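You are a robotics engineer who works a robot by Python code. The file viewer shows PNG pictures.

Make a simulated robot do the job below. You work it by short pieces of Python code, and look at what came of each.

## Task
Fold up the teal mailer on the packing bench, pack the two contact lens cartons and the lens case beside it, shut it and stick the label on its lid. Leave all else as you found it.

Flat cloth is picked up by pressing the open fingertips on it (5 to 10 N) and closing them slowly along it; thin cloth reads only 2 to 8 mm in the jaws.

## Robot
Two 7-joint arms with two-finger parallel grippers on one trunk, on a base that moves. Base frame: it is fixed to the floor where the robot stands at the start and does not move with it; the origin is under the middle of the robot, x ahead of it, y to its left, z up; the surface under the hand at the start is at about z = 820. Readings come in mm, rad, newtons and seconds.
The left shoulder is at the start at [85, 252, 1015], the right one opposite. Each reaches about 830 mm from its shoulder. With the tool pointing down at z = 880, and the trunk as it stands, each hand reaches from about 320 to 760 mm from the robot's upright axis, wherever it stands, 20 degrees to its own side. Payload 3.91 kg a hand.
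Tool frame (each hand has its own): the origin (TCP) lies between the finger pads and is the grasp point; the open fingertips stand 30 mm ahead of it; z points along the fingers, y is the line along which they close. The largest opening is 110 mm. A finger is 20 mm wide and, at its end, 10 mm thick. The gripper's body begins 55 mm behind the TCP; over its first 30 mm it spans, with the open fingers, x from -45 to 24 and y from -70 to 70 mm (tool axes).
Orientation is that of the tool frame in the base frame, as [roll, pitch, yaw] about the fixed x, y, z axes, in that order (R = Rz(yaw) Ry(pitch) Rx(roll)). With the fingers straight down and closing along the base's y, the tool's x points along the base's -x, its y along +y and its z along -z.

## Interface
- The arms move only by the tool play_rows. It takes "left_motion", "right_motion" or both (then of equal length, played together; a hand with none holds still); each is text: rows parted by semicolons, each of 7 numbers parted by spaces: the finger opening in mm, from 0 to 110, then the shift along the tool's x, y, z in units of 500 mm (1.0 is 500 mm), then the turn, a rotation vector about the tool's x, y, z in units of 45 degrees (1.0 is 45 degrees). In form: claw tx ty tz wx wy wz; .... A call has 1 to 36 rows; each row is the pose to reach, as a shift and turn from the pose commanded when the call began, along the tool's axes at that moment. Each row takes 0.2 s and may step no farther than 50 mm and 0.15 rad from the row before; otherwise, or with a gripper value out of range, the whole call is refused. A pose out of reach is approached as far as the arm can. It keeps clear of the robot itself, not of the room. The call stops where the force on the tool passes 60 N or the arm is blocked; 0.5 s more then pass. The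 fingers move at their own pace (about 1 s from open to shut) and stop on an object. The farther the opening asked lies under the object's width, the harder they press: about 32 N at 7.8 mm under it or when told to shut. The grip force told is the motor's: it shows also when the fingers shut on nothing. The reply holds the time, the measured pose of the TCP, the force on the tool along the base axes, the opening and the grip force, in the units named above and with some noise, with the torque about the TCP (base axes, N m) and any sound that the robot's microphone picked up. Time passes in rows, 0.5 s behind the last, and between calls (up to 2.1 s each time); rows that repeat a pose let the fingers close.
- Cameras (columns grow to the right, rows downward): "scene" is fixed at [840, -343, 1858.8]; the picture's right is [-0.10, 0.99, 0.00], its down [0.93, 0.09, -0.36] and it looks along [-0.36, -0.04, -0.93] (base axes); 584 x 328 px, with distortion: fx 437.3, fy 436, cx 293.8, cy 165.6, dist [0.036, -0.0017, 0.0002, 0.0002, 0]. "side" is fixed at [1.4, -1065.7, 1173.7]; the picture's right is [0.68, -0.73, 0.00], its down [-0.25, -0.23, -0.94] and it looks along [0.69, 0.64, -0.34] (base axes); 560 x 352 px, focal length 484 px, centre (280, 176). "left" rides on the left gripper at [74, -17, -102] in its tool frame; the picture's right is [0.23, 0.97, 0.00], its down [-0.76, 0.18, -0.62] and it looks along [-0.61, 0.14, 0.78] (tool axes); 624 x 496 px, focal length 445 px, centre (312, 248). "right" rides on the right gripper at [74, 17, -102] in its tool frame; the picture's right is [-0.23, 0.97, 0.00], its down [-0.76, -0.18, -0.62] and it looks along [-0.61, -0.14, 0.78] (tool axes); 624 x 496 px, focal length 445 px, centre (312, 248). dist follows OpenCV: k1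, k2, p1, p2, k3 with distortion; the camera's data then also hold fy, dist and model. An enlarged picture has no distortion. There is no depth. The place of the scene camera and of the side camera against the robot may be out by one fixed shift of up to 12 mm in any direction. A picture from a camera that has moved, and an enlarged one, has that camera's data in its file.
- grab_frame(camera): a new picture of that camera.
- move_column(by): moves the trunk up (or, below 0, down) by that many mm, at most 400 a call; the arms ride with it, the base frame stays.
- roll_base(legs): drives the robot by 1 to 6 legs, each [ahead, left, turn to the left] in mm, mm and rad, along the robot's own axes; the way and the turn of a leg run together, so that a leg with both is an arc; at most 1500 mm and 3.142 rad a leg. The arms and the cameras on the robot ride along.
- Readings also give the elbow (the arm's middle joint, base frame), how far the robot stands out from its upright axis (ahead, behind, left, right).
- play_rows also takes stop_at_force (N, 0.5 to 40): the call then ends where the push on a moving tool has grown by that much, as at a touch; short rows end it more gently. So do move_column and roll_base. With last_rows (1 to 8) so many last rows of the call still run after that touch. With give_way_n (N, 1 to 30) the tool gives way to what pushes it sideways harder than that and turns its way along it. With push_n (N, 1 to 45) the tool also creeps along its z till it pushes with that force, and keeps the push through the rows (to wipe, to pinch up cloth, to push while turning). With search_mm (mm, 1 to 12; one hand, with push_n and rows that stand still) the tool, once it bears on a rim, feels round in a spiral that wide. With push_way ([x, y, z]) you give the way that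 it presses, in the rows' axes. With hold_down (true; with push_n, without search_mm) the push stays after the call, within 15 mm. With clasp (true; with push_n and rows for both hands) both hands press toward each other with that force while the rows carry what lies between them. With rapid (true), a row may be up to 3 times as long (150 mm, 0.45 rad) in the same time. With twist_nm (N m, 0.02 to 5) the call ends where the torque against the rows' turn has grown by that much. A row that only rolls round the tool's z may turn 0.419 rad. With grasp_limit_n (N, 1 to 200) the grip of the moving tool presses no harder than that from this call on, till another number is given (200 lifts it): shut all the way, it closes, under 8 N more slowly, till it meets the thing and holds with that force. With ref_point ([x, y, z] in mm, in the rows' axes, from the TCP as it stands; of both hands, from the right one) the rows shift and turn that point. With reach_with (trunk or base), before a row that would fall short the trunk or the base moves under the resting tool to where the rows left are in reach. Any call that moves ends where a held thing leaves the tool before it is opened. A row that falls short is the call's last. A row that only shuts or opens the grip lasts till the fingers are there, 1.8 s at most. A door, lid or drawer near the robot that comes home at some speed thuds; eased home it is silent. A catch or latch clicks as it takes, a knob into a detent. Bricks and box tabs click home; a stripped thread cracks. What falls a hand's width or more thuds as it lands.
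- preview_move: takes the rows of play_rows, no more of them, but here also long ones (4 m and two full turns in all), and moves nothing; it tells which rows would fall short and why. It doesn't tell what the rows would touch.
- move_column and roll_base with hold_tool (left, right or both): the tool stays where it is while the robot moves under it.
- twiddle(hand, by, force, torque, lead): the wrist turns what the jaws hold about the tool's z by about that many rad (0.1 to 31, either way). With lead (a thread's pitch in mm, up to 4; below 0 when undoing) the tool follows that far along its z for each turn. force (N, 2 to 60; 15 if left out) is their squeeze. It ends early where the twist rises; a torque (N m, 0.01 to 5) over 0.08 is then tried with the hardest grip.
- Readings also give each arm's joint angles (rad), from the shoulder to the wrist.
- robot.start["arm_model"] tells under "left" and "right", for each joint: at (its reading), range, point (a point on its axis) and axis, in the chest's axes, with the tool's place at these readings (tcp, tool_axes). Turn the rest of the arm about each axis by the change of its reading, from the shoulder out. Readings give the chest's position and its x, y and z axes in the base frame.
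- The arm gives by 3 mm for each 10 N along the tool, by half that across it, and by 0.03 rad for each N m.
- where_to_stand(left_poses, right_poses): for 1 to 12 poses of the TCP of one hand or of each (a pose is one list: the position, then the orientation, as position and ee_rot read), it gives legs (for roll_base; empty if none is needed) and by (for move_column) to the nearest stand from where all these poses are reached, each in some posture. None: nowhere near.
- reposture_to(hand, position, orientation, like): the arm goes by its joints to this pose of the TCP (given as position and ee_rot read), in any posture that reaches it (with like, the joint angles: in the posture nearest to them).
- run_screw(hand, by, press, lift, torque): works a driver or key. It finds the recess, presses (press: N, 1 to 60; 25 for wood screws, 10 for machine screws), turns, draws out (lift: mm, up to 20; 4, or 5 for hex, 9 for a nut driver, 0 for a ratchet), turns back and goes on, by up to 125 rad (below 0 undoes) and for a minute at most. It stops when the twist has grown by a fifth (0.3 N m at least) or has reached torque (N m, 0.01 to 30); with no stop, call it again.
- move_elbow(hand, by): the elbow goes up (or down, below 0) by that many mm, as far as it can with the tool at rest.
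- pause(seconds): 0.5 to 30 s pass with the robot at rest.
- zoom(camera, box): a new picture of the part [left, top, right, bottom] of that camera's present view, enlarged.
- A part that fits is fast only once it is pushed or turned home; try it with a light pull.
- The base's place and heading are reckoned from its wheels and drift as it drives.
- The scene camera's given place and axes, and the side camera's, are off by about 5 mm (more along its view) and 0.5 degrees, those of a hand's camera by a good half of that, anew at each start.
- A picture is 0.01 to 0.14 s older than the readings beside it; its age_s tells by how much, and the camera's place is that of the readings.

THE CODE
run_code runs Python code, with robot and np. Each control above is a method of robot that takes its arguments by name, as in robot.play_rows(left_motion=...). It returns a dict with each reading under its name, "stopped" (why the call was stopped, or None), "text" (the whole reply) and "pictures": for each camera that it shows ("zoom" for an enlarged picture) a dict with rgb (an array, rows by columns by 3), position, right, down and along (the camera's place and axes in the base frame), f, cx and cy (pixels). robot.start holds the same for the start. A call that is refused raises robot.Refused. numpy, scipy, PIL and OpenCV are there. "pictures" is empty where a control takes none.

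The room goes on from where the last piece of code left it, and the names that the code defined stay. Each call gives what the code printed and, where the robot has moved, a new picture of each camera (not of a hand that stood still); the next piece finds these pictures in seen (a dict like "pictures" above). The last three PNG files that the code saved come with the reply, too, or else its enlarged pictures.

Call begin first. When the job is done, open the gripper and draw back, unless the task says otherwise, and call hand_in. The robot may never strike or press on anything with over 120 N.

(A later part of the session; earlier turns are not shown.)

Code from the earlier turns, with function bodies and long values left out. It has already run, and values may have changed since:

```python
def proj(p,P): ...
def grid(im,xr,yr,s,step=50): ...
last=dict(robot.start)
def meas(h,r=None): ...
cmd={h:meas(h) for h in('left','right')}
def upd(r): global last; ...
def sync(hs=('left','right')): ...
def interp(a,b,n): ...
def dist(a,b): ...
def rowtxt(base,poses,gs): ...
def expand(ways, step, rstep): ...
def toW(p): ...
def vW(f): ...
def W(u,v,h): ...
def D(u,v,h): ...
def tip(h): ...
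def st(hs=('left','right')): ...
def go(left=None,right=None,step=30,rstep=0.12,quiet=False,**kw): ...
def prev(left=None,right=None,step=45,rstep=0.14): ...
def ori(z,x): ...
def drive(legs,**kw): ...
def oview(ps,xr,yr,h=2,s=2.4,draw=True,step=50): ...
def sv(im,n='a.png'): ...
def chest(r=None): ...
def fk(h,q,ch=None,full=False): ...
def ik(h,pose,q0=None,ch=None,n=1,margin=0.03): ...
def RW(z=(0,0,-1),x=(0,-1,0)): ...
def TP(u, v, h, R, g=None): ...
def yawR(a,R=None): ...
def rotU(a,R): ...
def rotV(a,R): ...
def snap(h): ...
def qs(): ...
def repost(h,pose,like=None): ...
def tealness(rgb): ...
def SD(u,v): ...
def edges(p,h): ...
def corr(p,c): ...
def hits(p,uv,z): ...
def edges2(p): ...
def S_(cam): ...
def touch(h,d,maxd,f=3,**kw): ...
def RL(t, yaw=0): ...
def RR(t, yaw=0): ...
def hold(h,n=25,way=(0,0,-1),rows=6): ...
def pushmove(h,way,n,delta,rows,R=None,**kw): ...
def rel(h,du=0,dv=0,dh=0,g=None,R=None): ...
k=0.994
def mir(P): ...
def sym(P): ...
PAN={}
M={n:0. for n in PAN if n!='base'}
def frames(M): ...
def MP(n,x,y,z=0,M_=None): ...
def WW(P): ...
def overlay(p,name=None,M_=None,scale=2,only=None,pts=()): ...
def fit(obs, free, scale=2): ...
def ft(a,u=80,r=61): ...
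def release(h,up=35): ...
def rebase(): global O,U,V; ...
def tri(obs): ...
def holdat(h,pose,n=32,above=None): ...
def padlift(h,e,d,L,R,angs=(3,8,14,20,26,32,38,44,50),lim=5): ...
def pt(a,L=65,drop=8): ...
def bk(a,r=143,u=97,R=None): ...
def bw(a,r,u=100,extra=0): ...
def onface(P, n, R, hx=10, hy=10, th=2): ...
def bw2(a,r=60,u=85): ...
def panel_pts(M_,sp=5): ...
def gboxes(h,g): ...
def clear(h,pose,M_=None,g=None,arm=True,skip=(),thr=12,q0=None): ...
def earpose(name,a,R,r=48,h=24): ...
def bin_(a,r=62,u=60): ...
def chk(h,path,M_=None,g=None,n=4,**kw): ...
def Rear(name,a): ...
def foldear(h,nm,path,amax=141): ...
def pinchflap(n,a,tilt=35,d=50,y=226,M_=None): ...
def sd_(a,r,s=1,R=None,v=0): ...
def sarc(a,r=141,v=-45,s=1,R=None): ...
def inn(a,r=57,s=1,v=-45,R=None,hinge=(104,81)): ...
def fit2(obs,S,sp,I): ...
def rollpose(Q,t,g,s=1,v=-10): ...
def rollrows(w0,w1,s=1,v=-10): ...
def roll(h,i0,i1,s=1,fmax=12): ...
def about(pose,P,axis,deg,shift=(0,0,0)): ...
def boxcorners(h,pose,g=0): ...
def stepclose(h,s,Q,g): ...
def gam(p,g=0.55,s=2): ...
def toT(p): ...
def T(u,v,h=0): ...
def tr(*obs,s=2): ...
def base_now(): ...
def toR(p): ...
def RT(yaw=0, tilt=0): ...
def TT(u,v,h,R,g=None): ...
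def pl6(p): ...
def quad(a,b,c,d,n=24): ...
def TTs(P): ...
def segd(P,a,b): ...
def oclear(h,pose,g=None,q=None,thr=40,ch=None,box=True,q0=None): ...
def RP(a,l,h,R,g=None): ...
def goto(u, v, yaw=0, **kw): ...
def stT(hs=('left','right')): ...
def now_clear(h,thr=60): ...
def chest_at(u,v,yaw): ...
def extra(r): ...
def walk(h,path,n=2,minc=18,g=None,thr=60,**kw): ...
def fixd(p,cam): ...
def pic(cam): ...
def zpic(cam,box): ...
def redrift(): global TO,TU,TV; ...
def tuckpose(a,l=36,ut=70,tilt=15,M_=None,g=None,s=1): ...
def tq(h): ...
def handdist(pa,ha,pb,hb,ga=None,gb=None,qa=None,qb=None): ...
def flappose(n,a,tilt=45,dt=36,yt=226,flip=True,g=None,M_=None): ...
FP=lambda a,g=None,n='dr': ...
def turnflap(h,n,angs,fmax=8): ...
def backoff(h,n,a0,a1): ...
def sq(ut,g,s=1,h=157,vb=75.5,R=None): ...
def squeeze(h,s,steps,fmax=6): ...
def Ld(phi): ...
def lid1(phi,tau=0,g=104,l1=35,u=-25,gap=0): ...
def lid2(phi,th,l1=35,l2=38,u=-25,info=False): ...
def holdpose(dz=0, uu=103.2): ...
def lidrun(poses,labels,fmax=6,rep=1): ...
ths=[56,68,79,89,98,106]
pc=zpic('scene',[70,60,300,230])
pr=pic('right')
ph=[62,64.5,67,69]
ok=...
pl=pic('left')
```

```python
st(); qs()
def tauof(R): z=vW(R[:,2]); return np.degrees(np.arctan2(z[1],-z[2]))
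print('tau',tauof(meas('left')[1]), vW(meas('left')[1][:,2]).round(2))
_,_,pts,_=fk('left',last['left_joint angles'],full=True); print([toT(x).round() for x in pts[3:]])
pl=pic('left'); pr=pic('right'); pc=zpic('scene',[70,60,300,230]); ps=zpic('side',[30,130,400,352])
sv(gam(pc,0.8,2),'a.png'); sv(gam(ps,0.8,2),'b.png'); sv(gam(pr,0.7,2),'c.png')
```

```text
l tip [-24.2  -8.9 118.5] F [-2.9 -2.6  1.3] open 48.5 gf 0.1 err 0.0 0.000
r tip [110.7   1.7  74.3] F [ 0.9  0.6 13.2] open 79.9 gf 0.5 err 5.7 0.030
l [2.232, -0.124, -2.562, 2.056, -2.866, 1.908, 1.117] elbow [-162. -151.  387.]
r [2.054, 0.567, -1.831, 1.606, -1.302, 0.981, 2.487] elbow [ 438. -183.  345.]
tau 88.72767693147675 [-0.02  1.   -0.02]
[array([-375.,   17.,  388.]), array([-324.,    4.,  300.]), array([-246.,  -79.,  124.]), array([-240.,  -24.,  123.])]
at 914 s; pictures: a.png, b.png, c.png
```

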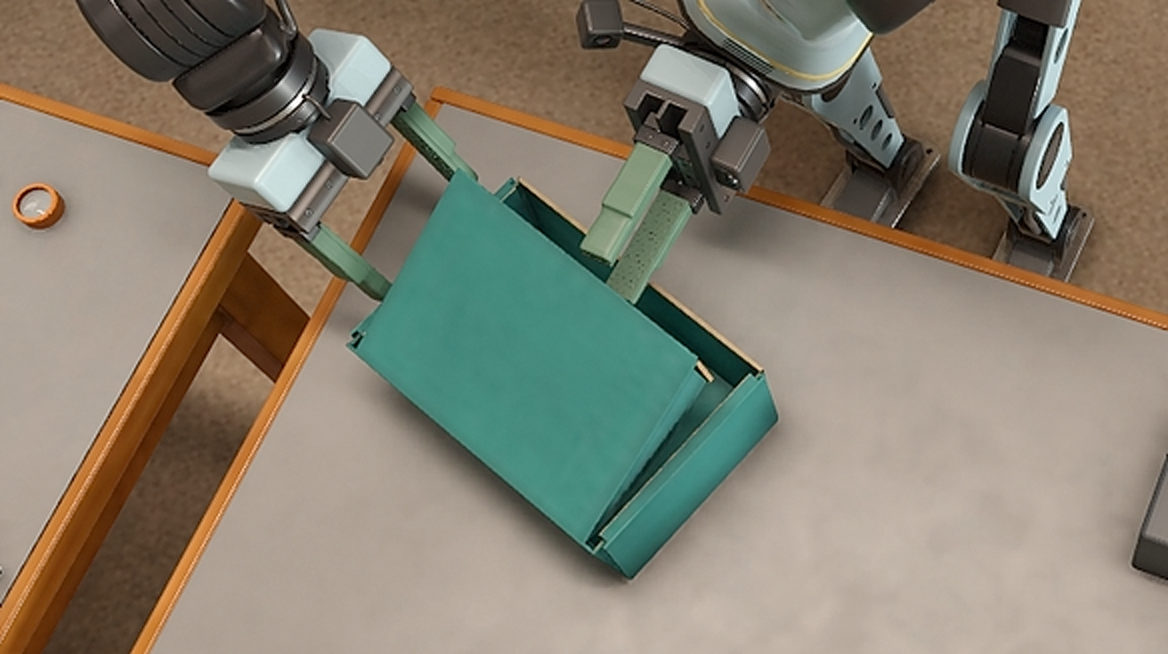

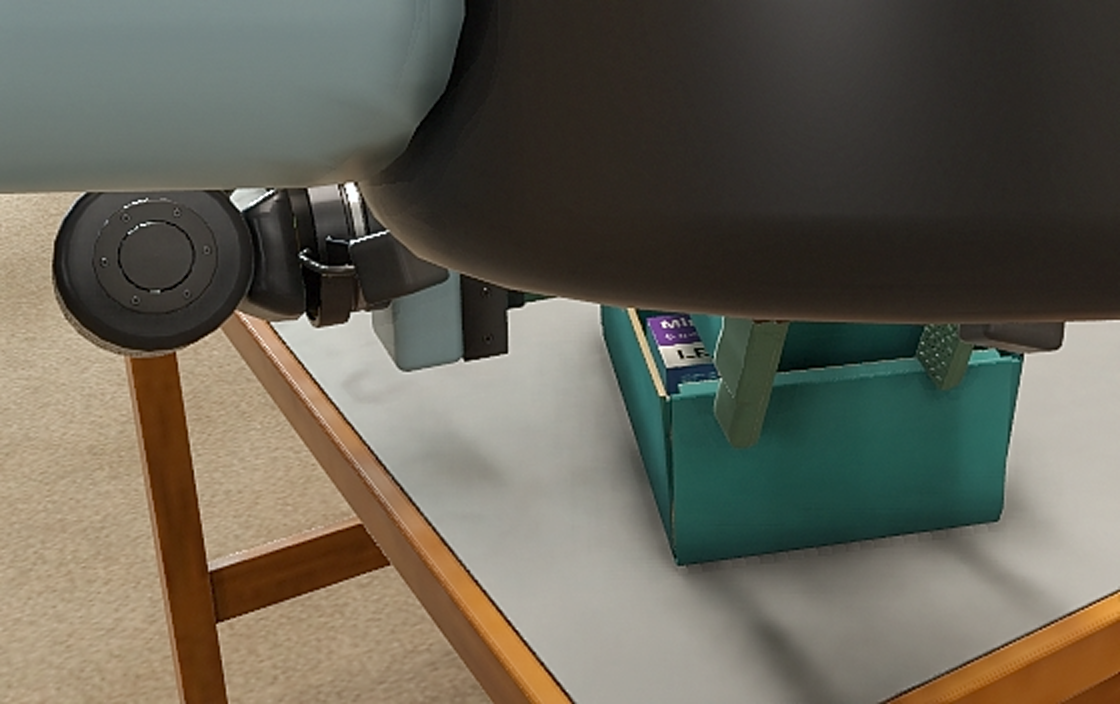

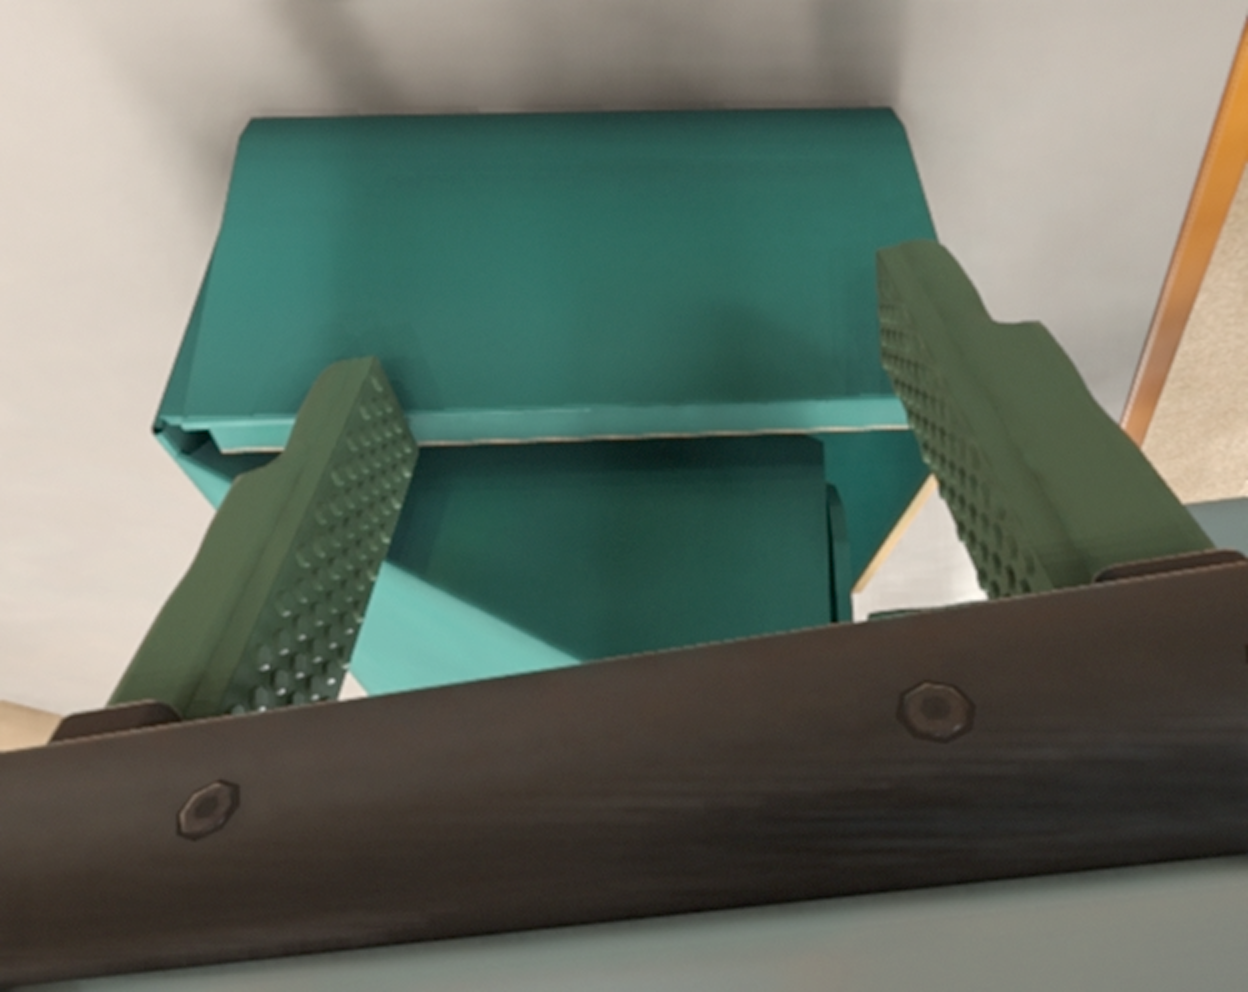

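```python
pc=zpic('scene',[70,60,300,230]); pr=pic('right'); pl=pic('left')
sv(gam(pc,0.6,2),'a.png'); sv(gam(pr,0.6,2),'b.png'); sv(gam(pl,0.6,2),'c.png')
st()
print(PAN, k)
```

```text
l tip [-24.2  -8.9 118.5] F [-2.9 -2.6  1.3] open 48.5 gf 0.1 err 0.0 0.000
r tip [110.7   1.7  74.3] F [ 0.9  0.6 13.2] open 79.9 gf 0.5 err 5.7 0.030
{'base': (None, None, None, [(109, -70), (109, 70.5), (-109, 70.5), (-109, -70)]), 'F': ('base', (0, -70), (-1, 0), [(106, -70), (106, -143.5), (10, -143.5), (7, -136), (0, -133.5), (0, -133.5), (-7, -136), (-10, -143.5), (-106, -143.5), (-106, -70)]), 'B': ('base', (0, 70.5), (1, 0), [(106, 70.5), (106, 146), (-106, 146), (-106, 70.5)]), 'lid': ('B', (0, 146), (1, 0), [(98, 146), (98, 282), (-98, 282), (-98, 146)]), 'tuck': ('lid', (0, 282), (1, 0), [(93, 282), (93, 330), (91, 338), (86, 344), (80, 348), (72, 350), (-72, 350), (-80, 348), (-86, 344), (-91, 338), (-93, 330), (-93, 282)]), 'eFr': ('F', (106, 0), (0, -1), [(106, -141.5), (148, -139), (171.5, -126), (171.5, -76), (167, -72.5), (106, -72.5)]), 'eBr': ('B', (106, 0), (0, -1), [(106, 73), (167, 73), (171.5, 77), (171.5, 128), (146, 141), (106, 144)]), 'Sr': ('base', (109, 0), (0, -1), [(109, -70.5), (185.5, -70.5), (185.5, 71), (109, 71)]), 'spr': ('Sr', (185.5, 0), (0, -1), [(185.5, -66.5), (191.5, -66.3), (191.5, 66.8), (185.5, 67)]), 'Ir': ('spr', (191.5, 0), (0, -1), [(191.5, -66.3), (265.5, -64), (265.5, -49), (268.5, -47), (268.5, -25), (265.5, -23), (265.5, 23), (268.5, 25), (268.5, 47), (265.5, 49), (265.5, 64), (191.5, 66.8)]), 'dr': ('lid', (97.5, 0), (0, -1), [(98, 149), (110, 151), (125, 159), (140, 173), (153, 189), (164, 206), (164, 251), (98, 275)]), 'eFl': ('F', (-106, 0), (0, 1), [(-106, -141.5), (-148, -139), (-171.5, -126), (-171.5, -76), (-167, -72.5), (-106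, -72.5)]), 'eBl': ('B', (-106, 0), (0, 1), [(-106, 73), (-167, 73), (-171.5, 77), (-171.5, 128), (-146, 141), (-106, 144)]), 'Sl': ('base', (-109, 0), (0, 1), [(-109, -70.5), (-185.5, -70.5), (-185.5, 71), (-109, 71)]), 'spl': ('Sl', (-185.5, 0), (0, 1), [(-185.5, -66.5), (-191.5, -66.3), (-191.5, 66.8), (-185.5, 67)]), 'Il': ('spl', (-191.5, 0), (0, 1), [(-191.5, -66.3), (-265.5, -64), (-265.5, -49), (-268.5, -47), (-268.5, -25), (-265.5, -23), (-265.5, 23), (-268.5, 25), (-268.5, 47), (-265.5, 49), (-265.5, 64), (-191.5, 66.8)]), 'dl': ('lid', (-97.5, 0), (0, 1), [(-98, 149), (-110, 151), (-125, 159), (-140, 173), (-153, 189), (-164, 206), (-164, 251), (-98, 275)])} 0.994
at 914 s; pictures: a.png, b.png, c.png
```

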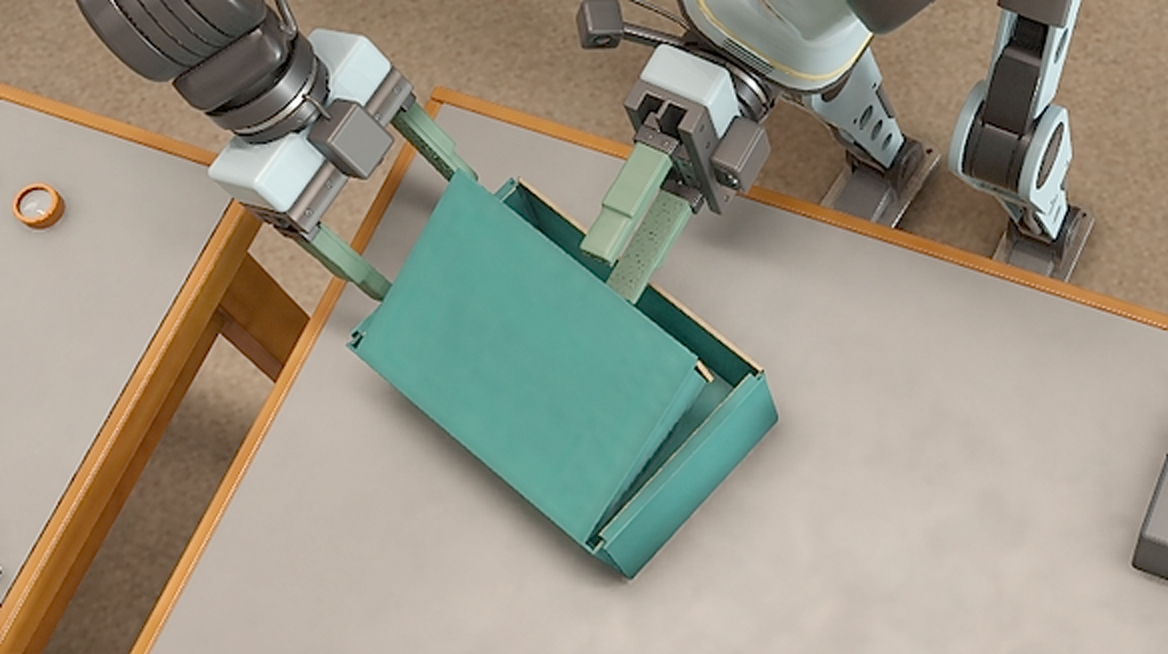

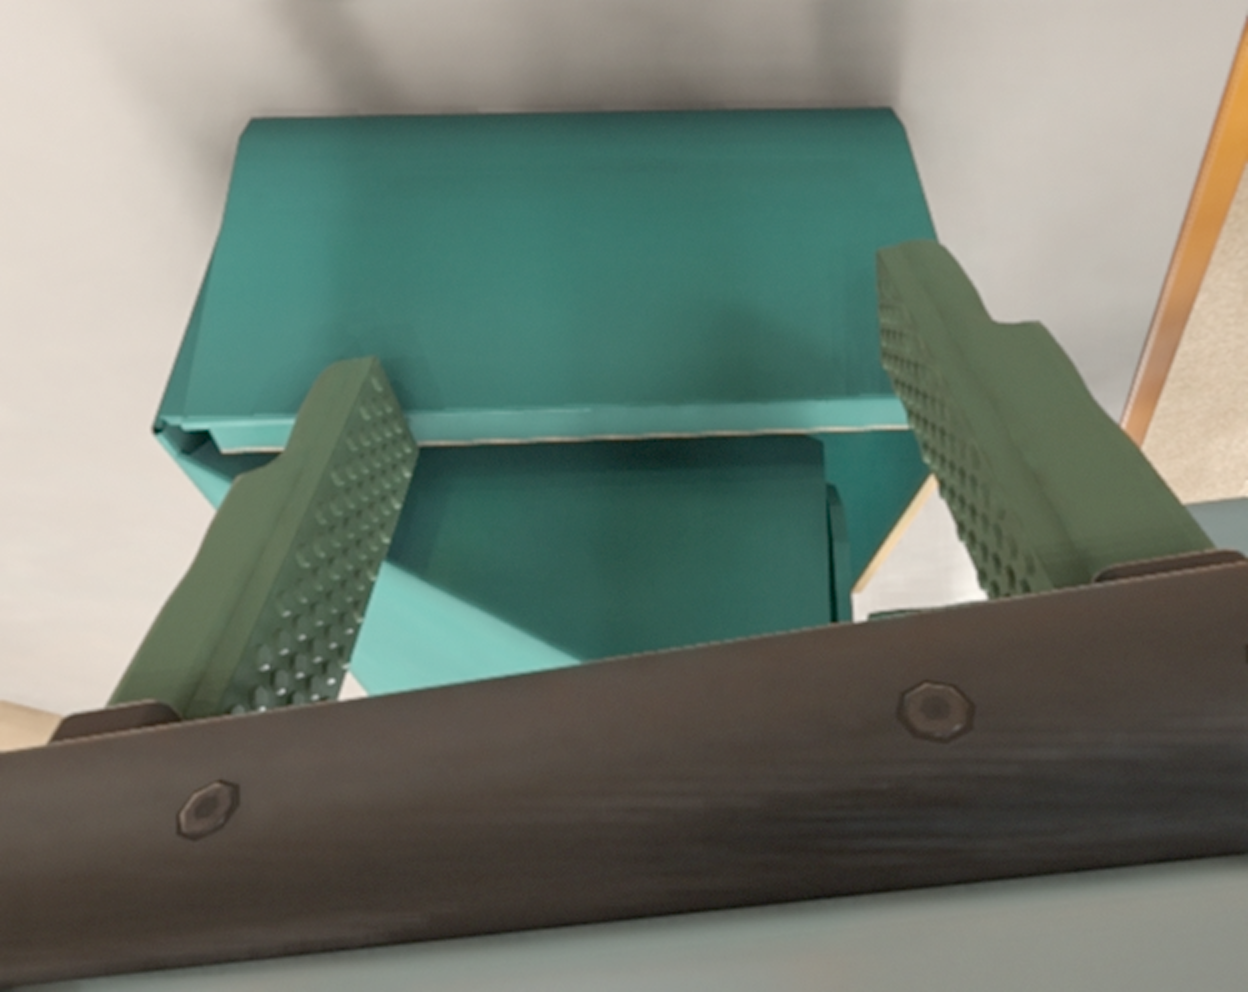

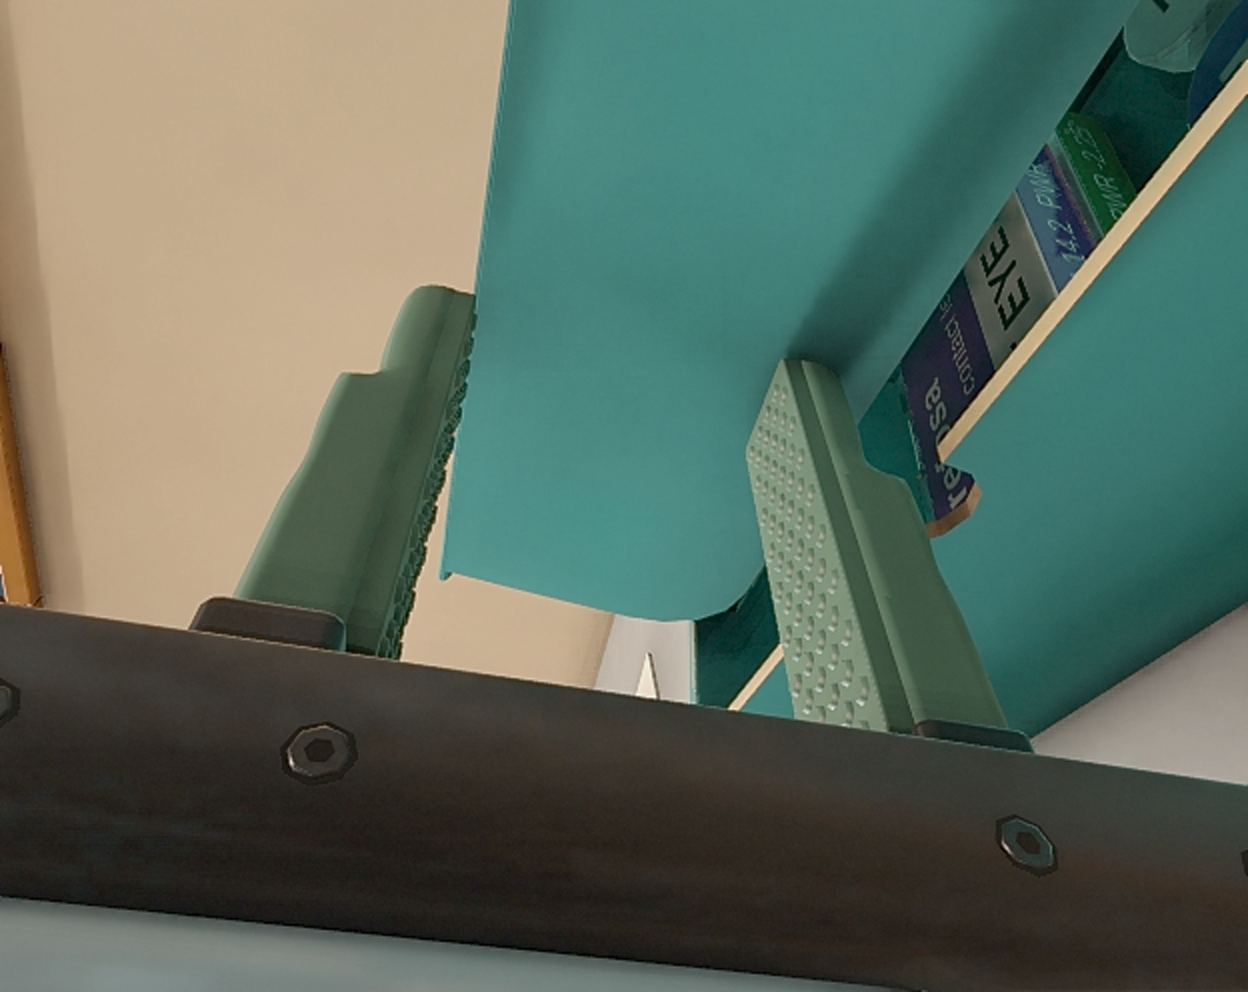

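```python
M0=dict(M)
fit([(pc,'F',106,-143.5,517,179),(pc,'F',-106,-143.5,762,372),(pc,'lid',98,282,457,171),(pc,'lid',-98,282,697,358),(pc,'lid',-98,146,588,540),(pc,'Sr',185.5,71,348,345),(pc,'Sl',-109,71,630,578),(pc,'Sl',-109,-70.5,779,420)],['u','v','yaw','lid'])
M['tuck']=115
overlay(pc,'a.png'); overlay(pl,'b.png'); overlay(pr,'c.png')
sync(['left']); p0=cmd['left']; print(tauof(p0[1]), vW(p0[1][:,0]).round(2))
path=[TP(-24,-17,123,rotU(82,RL(0)),52),TP(-24,-30,135,rotU(70,RL(0)),56),TP(-24,-50,160,rotU(50,RL(0)),60),TP(-24,-60,200,rotU(25,RL(0)),60),TP(-24,-60,250,rotU(10,RL(0)),60)]
chk('left',path,thr=5)
q=np.array(last['left_joints']) if 'left_joints' in last else None
print([k_ for k_ in last.keys()])
for w in path:
    s=ik('left',w[:2]); print(np.round(s[0][0],2) if s else None)
```

```text
{'u': -7.6, 'v': 39.8, 'yaw': -12.1, 'lid': 57.9} res 7.1
88.72767693147675 [ 1.    0.02 -0.  ]
 seg 0 [(-99, 'noIK', ''), (-0.5, 'tipA', 'tuck'), (2.3, 'tipA', 'tuck')]
['stopped', 'text', 'time', 'left_position', 'left_ee_rot', 'left_force', 'left_ft_torque', 'left_opening', 'left_finger_force', 'left_joint angles', 'left_elbow', 'right_position', 'right_ee_rot', 'right_force', 'right_ft_torque', 'right_opening', 'right_finger_force', 'right_joint angles', 'right_elbow', 'trunk travel left (down, up)', 'robot x, y, heading', 'stands out', 'chest position', 'chest axes', 'pictures', 'arm_model', "left joints allow a turn about the tool's z of", "right joints allow a turn about the tool's z of", 'left_mean force', 'right_mean force', 'right hand out of reach, approached as far as the arm can', 'stopped in row 10 (left hand)', 'stopped in row 5 (left hand)', 'left_still pressing with', 'stopped in row 5 (right hand)', 'stopped in row 4 (right hand)', 'stopped in row 4 (left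 hand)', 'right_still pressing with', 'stopped in row 9 (right hand)', 'heard', 'stops so far', 'stopped in row 3 (right hand)', 'left hand out of reach, approached as far as the arm can', 'stopped in leg 1', 'stopped in row 8 (right hand)', 'stopped in row 9 (left hand)']
[ 2.29 -0.08 -2.5   2.13 -2.81  1.81  1.08]
[ 2.41  0.02 -2.38  2.23 -2.65  1.63  0.99]
[ 2.59  0.17 -2.22  2.27 -2.26  1.27  0.74]
[ 2.76  0.26 -2.17  2.05 -1.5   0.99  0.11]
[ 2.76  0.29 -2.09  1.8  -1.06  1.17 -0.31]
at 914 s; pictures: a.png, b.png, c.png
```

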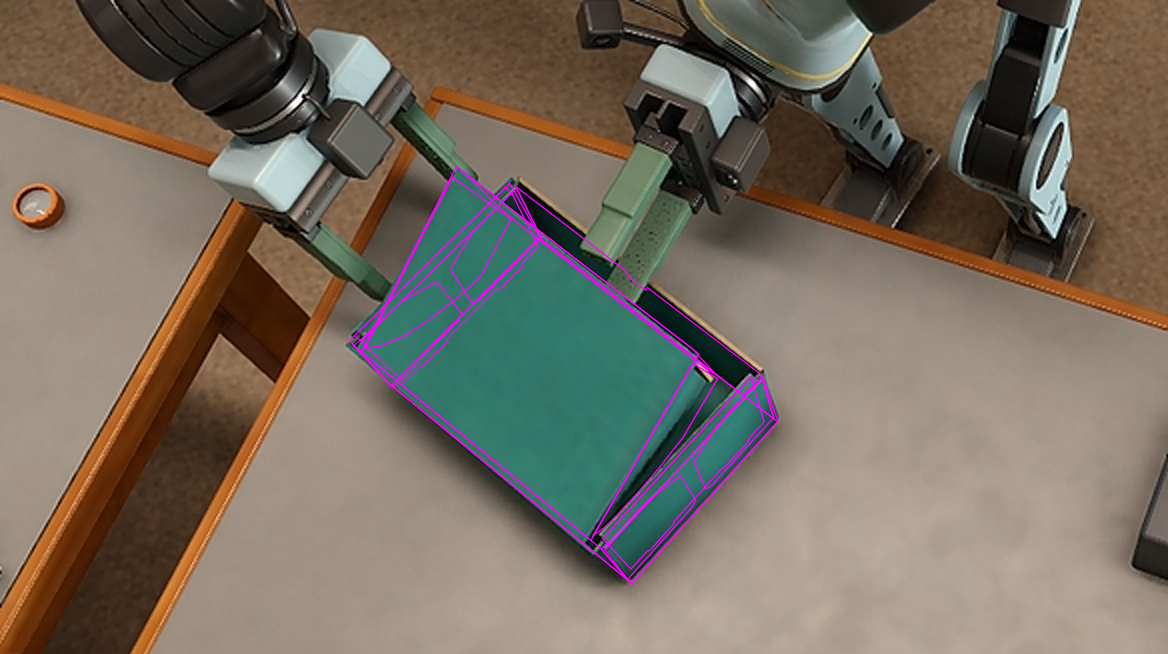

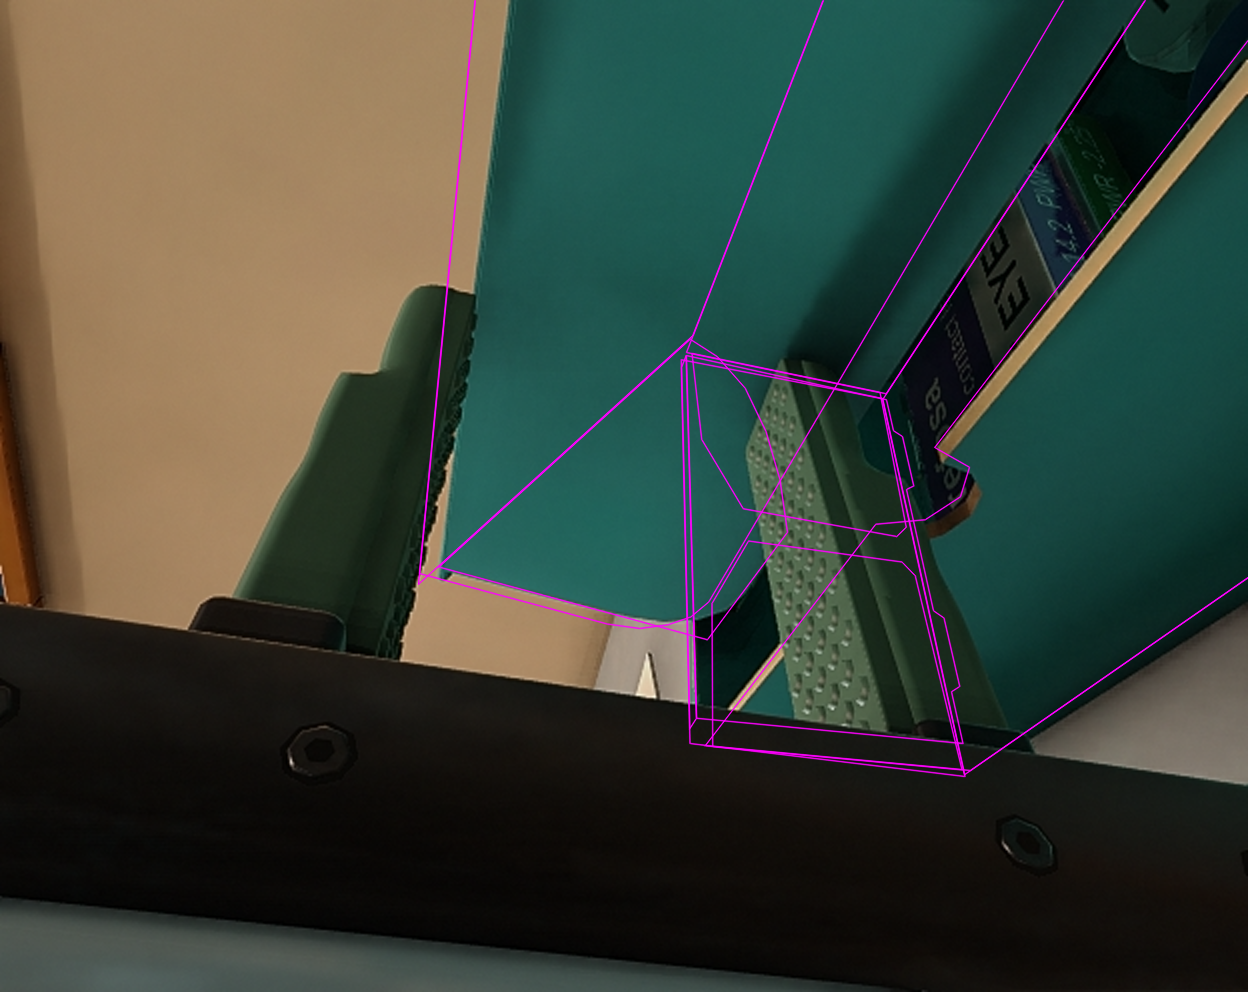

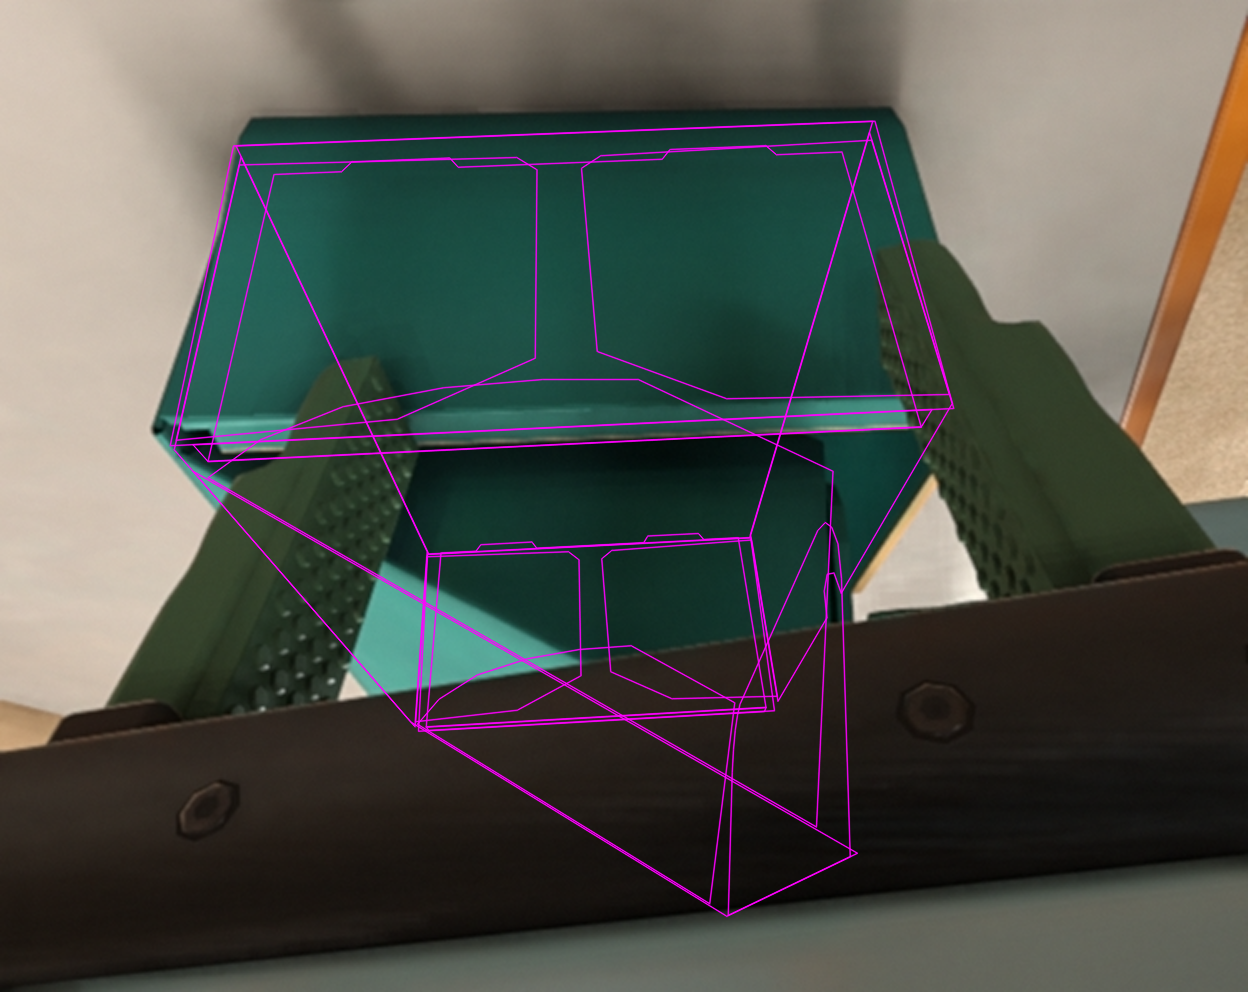

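```python
def lrun(h,poses,fmax=10):
    for p in poses:
        r=go(**{h:p},step=8,rstep=0.06,quiet=True)
        print(tip(h).round(1),'tau',round(tauof(meas(h)[1]),1),'F',vW(last[h+'_force']).round(1),last[h+'_opening'],np.round(last[h+'_joint angles'],2),'| other',vW(last[('right' if h=='left' else 'left')+'_force']).round(1))
        if r['stopped'] or np.linalg.norm(last[h+'_force'])>fmax: return False
    return True
lrun('left',path)
```

```text
[-23.4 -17.6 123. ] tau 81.9 F [-0.3 -0.5  0.8] 51.8 [ 2.3  -0.08 -2.5   2.14 -2.82  1.81  1.08] | other [ 0.5  0.1 13.4]
[-22.9 -28.5 134.9] tau 70.0 F [ 0.6 -1.1 -0.1] 55.6 [ 2.4   0.03 -2.38  2.23 -2.66  1.62  0.98] | other [ 1.5  0.6 13.7]
[-24.2 -48.3 161. ] tau 49.9 F [-0.6 -0.1 -0.3] 59.6 [ 2.58  0.21 -2.18  2.27 -2.25  1.3   0.69] | other [ 0.9 -0.4 14.8]
[-24.8 -58.9 199.9] tau 24.8 F [-0.4 -0.   0.3] 59.6 [ 2.59  0.37 -1.97  2.05 -1.6   1.2   0.09] | other [ 0.5  0.2 14.1]
[-24.8 -58.5 249.4] tau 9.8 F [ 0.6 -0.4 -0.3] 59.6 [ 2.58  0.37 -1.86  1.79 -1.22  1.36 -0.24] | other [ 1.5  0.3 14.3]
at 921 s; pictures: scene, left, side
```

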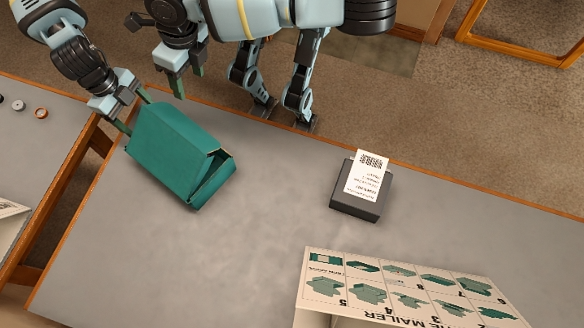

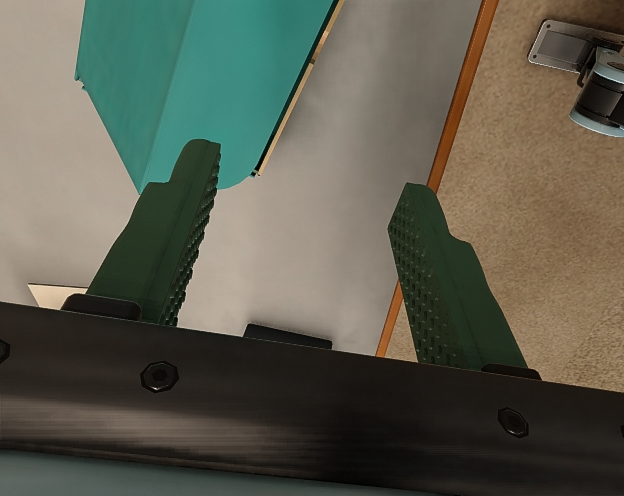

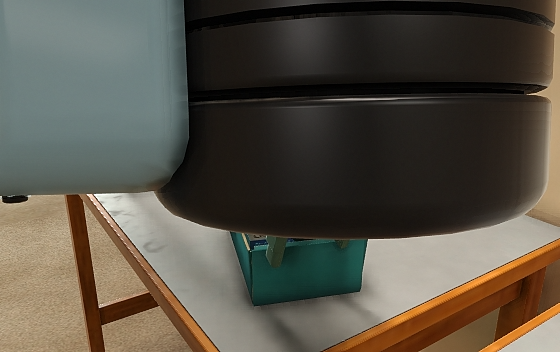

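```python
sync(['right'])
r=go(right=[rel('right',2,0,6),rel('right',15,0,14),rel('right',30,0,25)],step=6)
pc=zpic('scene',[70,60,300,230]); pr=pic('right'); pl=pic('left')
sv(gam(pc,0.6,2),'a.png'); sv(gam(pr,0.6,2),'b.png'); sv(gam(pl,0.6,2),'c.png')
```

```text
r tip [143.5   1.6  92.8] F [-0.9 -0.3 -0.5] open 79.8 gf 0.0 err 6.8 0.031
at 923 s; pictures: scene, right, side, a.png, b.png, c.png
```

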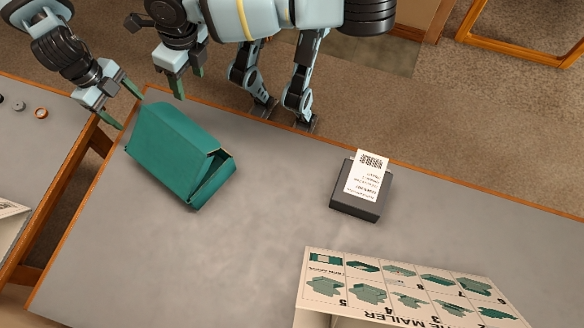

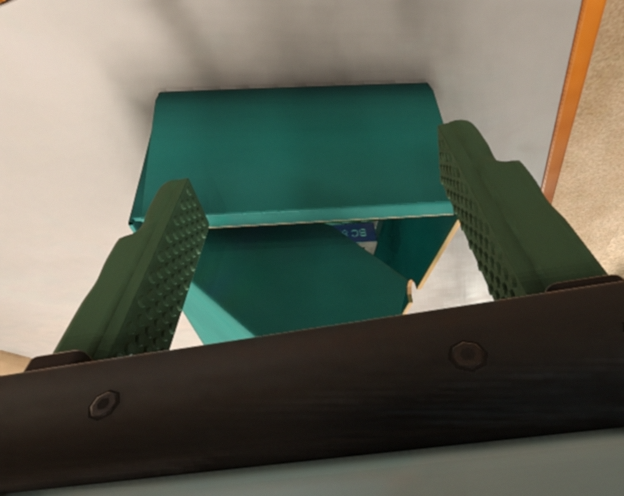

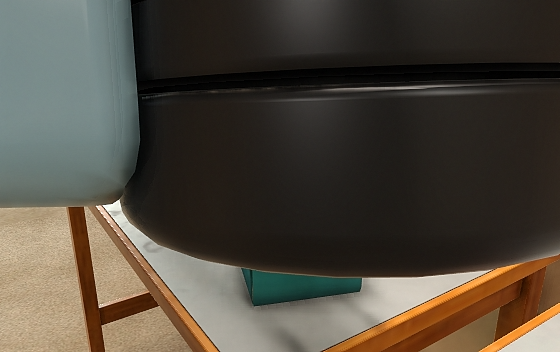

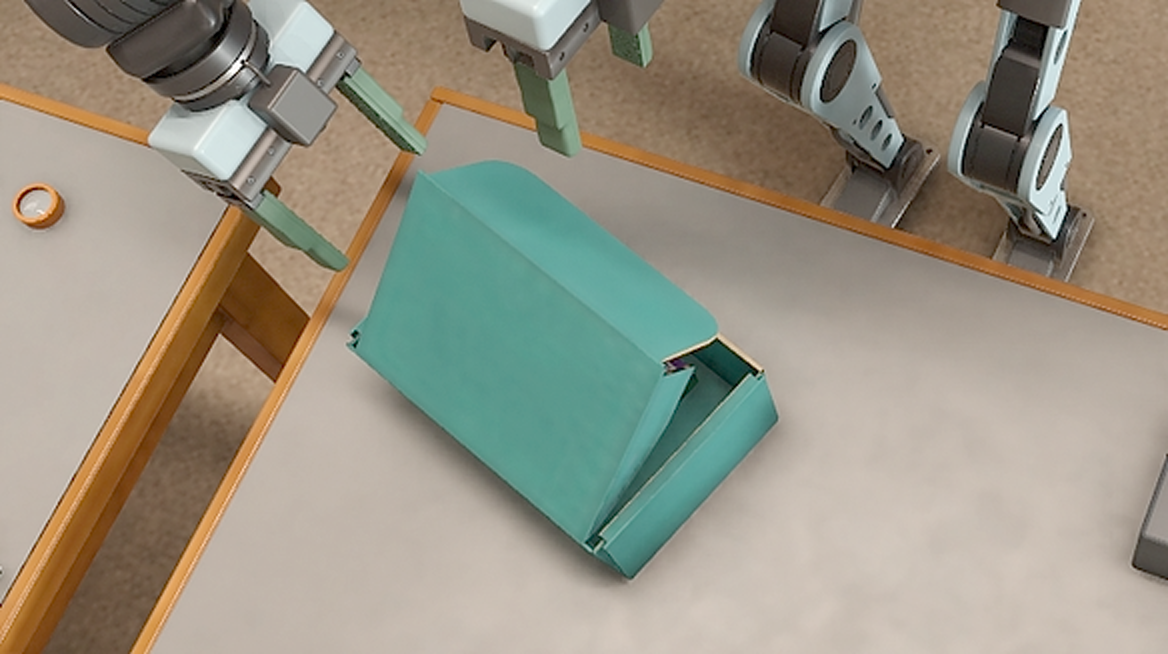

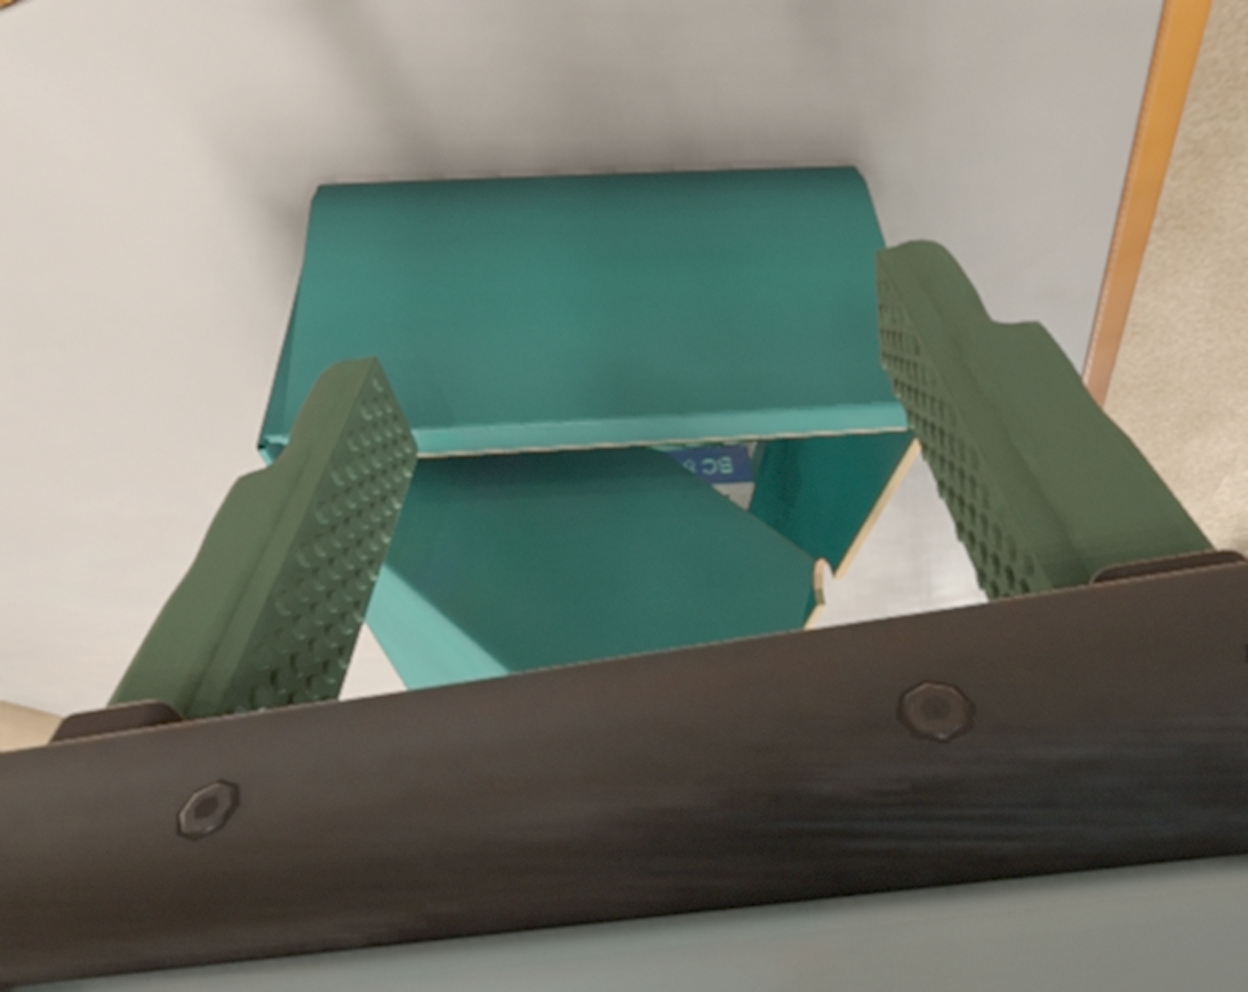

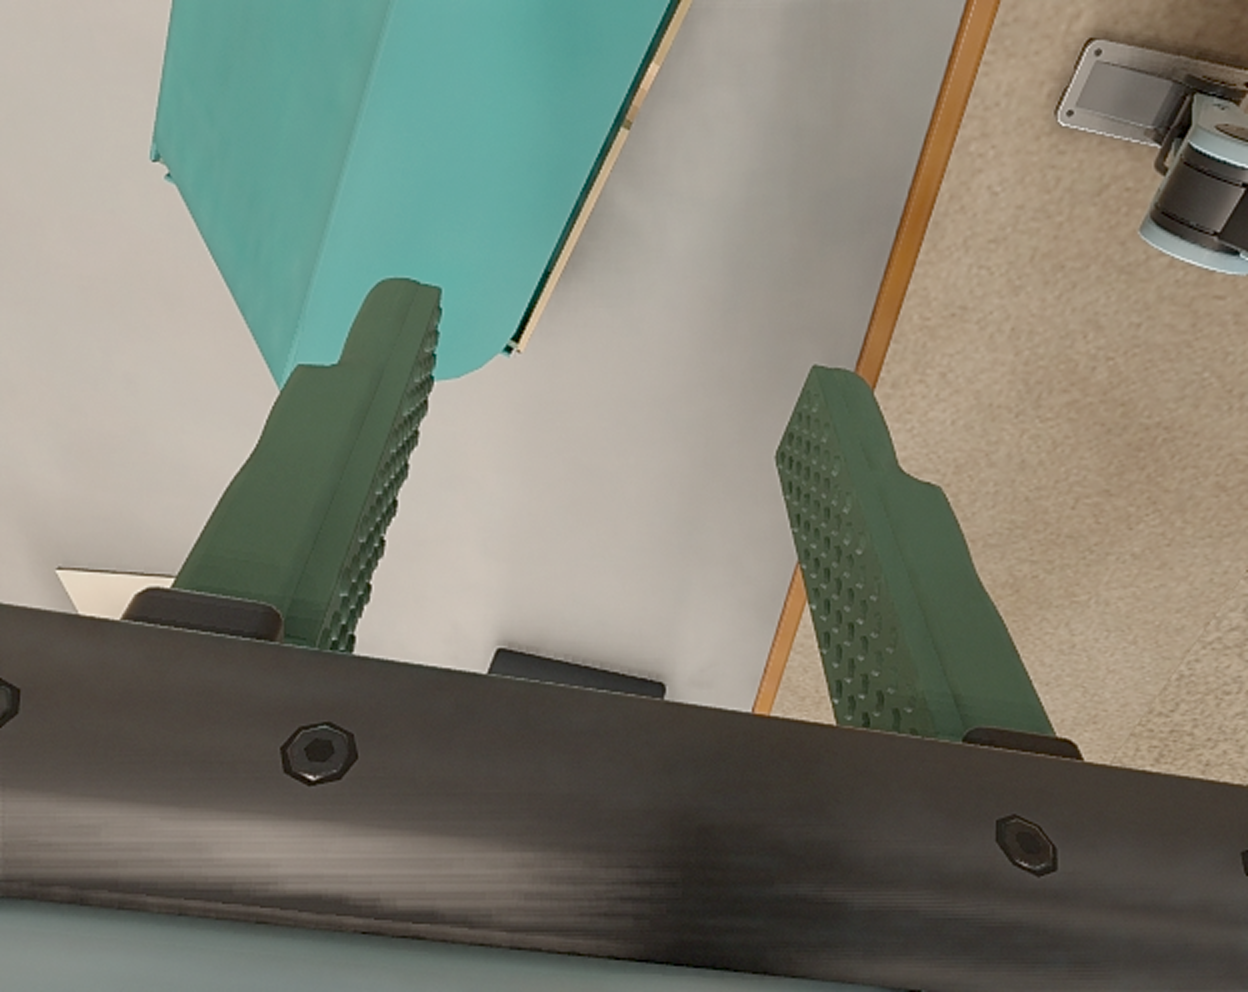

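```python
print(np.round(last['right_joint angles'],2),[np.round(j['range'],2).tolist() for j in robot.start['arm_model']['right']['joints']] if 'joints' in robot.start['arm_model']['right'] else robot.start['arm_model']['right'].keys())
M['lid']=35; M['tuck']=75
obs=[(pc,'F',-106,-143.5,762,372),(pc,'lid',98,282,417,172),(pc,'lid',-98,282,663,361),(pc,'lid',-98,146,588,540),(pc,'Sr',185.5,71,348,345),(pc,'Sl',-109,71,630,578),(pc,'Sl',-109,-70.5,779,420),
(pr,'Sr',109,71,318,187),(pr,'Sr',109,-70.5,856,168),(pr,'Sr',185.5,71,260,445),(pl,'F',-106,-143.5,520,349),(pl,'lid',-98,282,283,388),(pl,'lid',-98,146,168,168),(pc,'tuck',-72,350,706,315)]
fit(obs[:-1],['u','v','yaw','lid'])
for tk in (65,75,85):
    print(tk,[ (proj(pc,WW(MP('tuck',x,y,0,dict(M,tuck=tk))))[0]*2).round() for x,y in((-93,330),(-86,344),(86,344))])
overlay(pc,'a.png'); overlay(pl,'b.png'); overlay(pr,'c.png')
```

```text
[ 2.09  0.64 -1.81  1.62 -1.25  1.06  2.44] dict_keys(['at', 'range', 'point', 'axis', 'slides', 'tcp', 'tool_axes'])
{'u': -4.8, 'v': 37.1, 'yaw': -12.6, 'lid': 43.8} res 16.4
65 [array([715., 306.]), array([723., 286.]), array([511., 123.])]
75 [array([713., 316.]), array([720., 299.]), array([511., 136.])]
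85 [array([710., 326.]), array([716., 312.]), array([508., 151.])]
at 923 s; pictures: a.png, b.png, c.png
```

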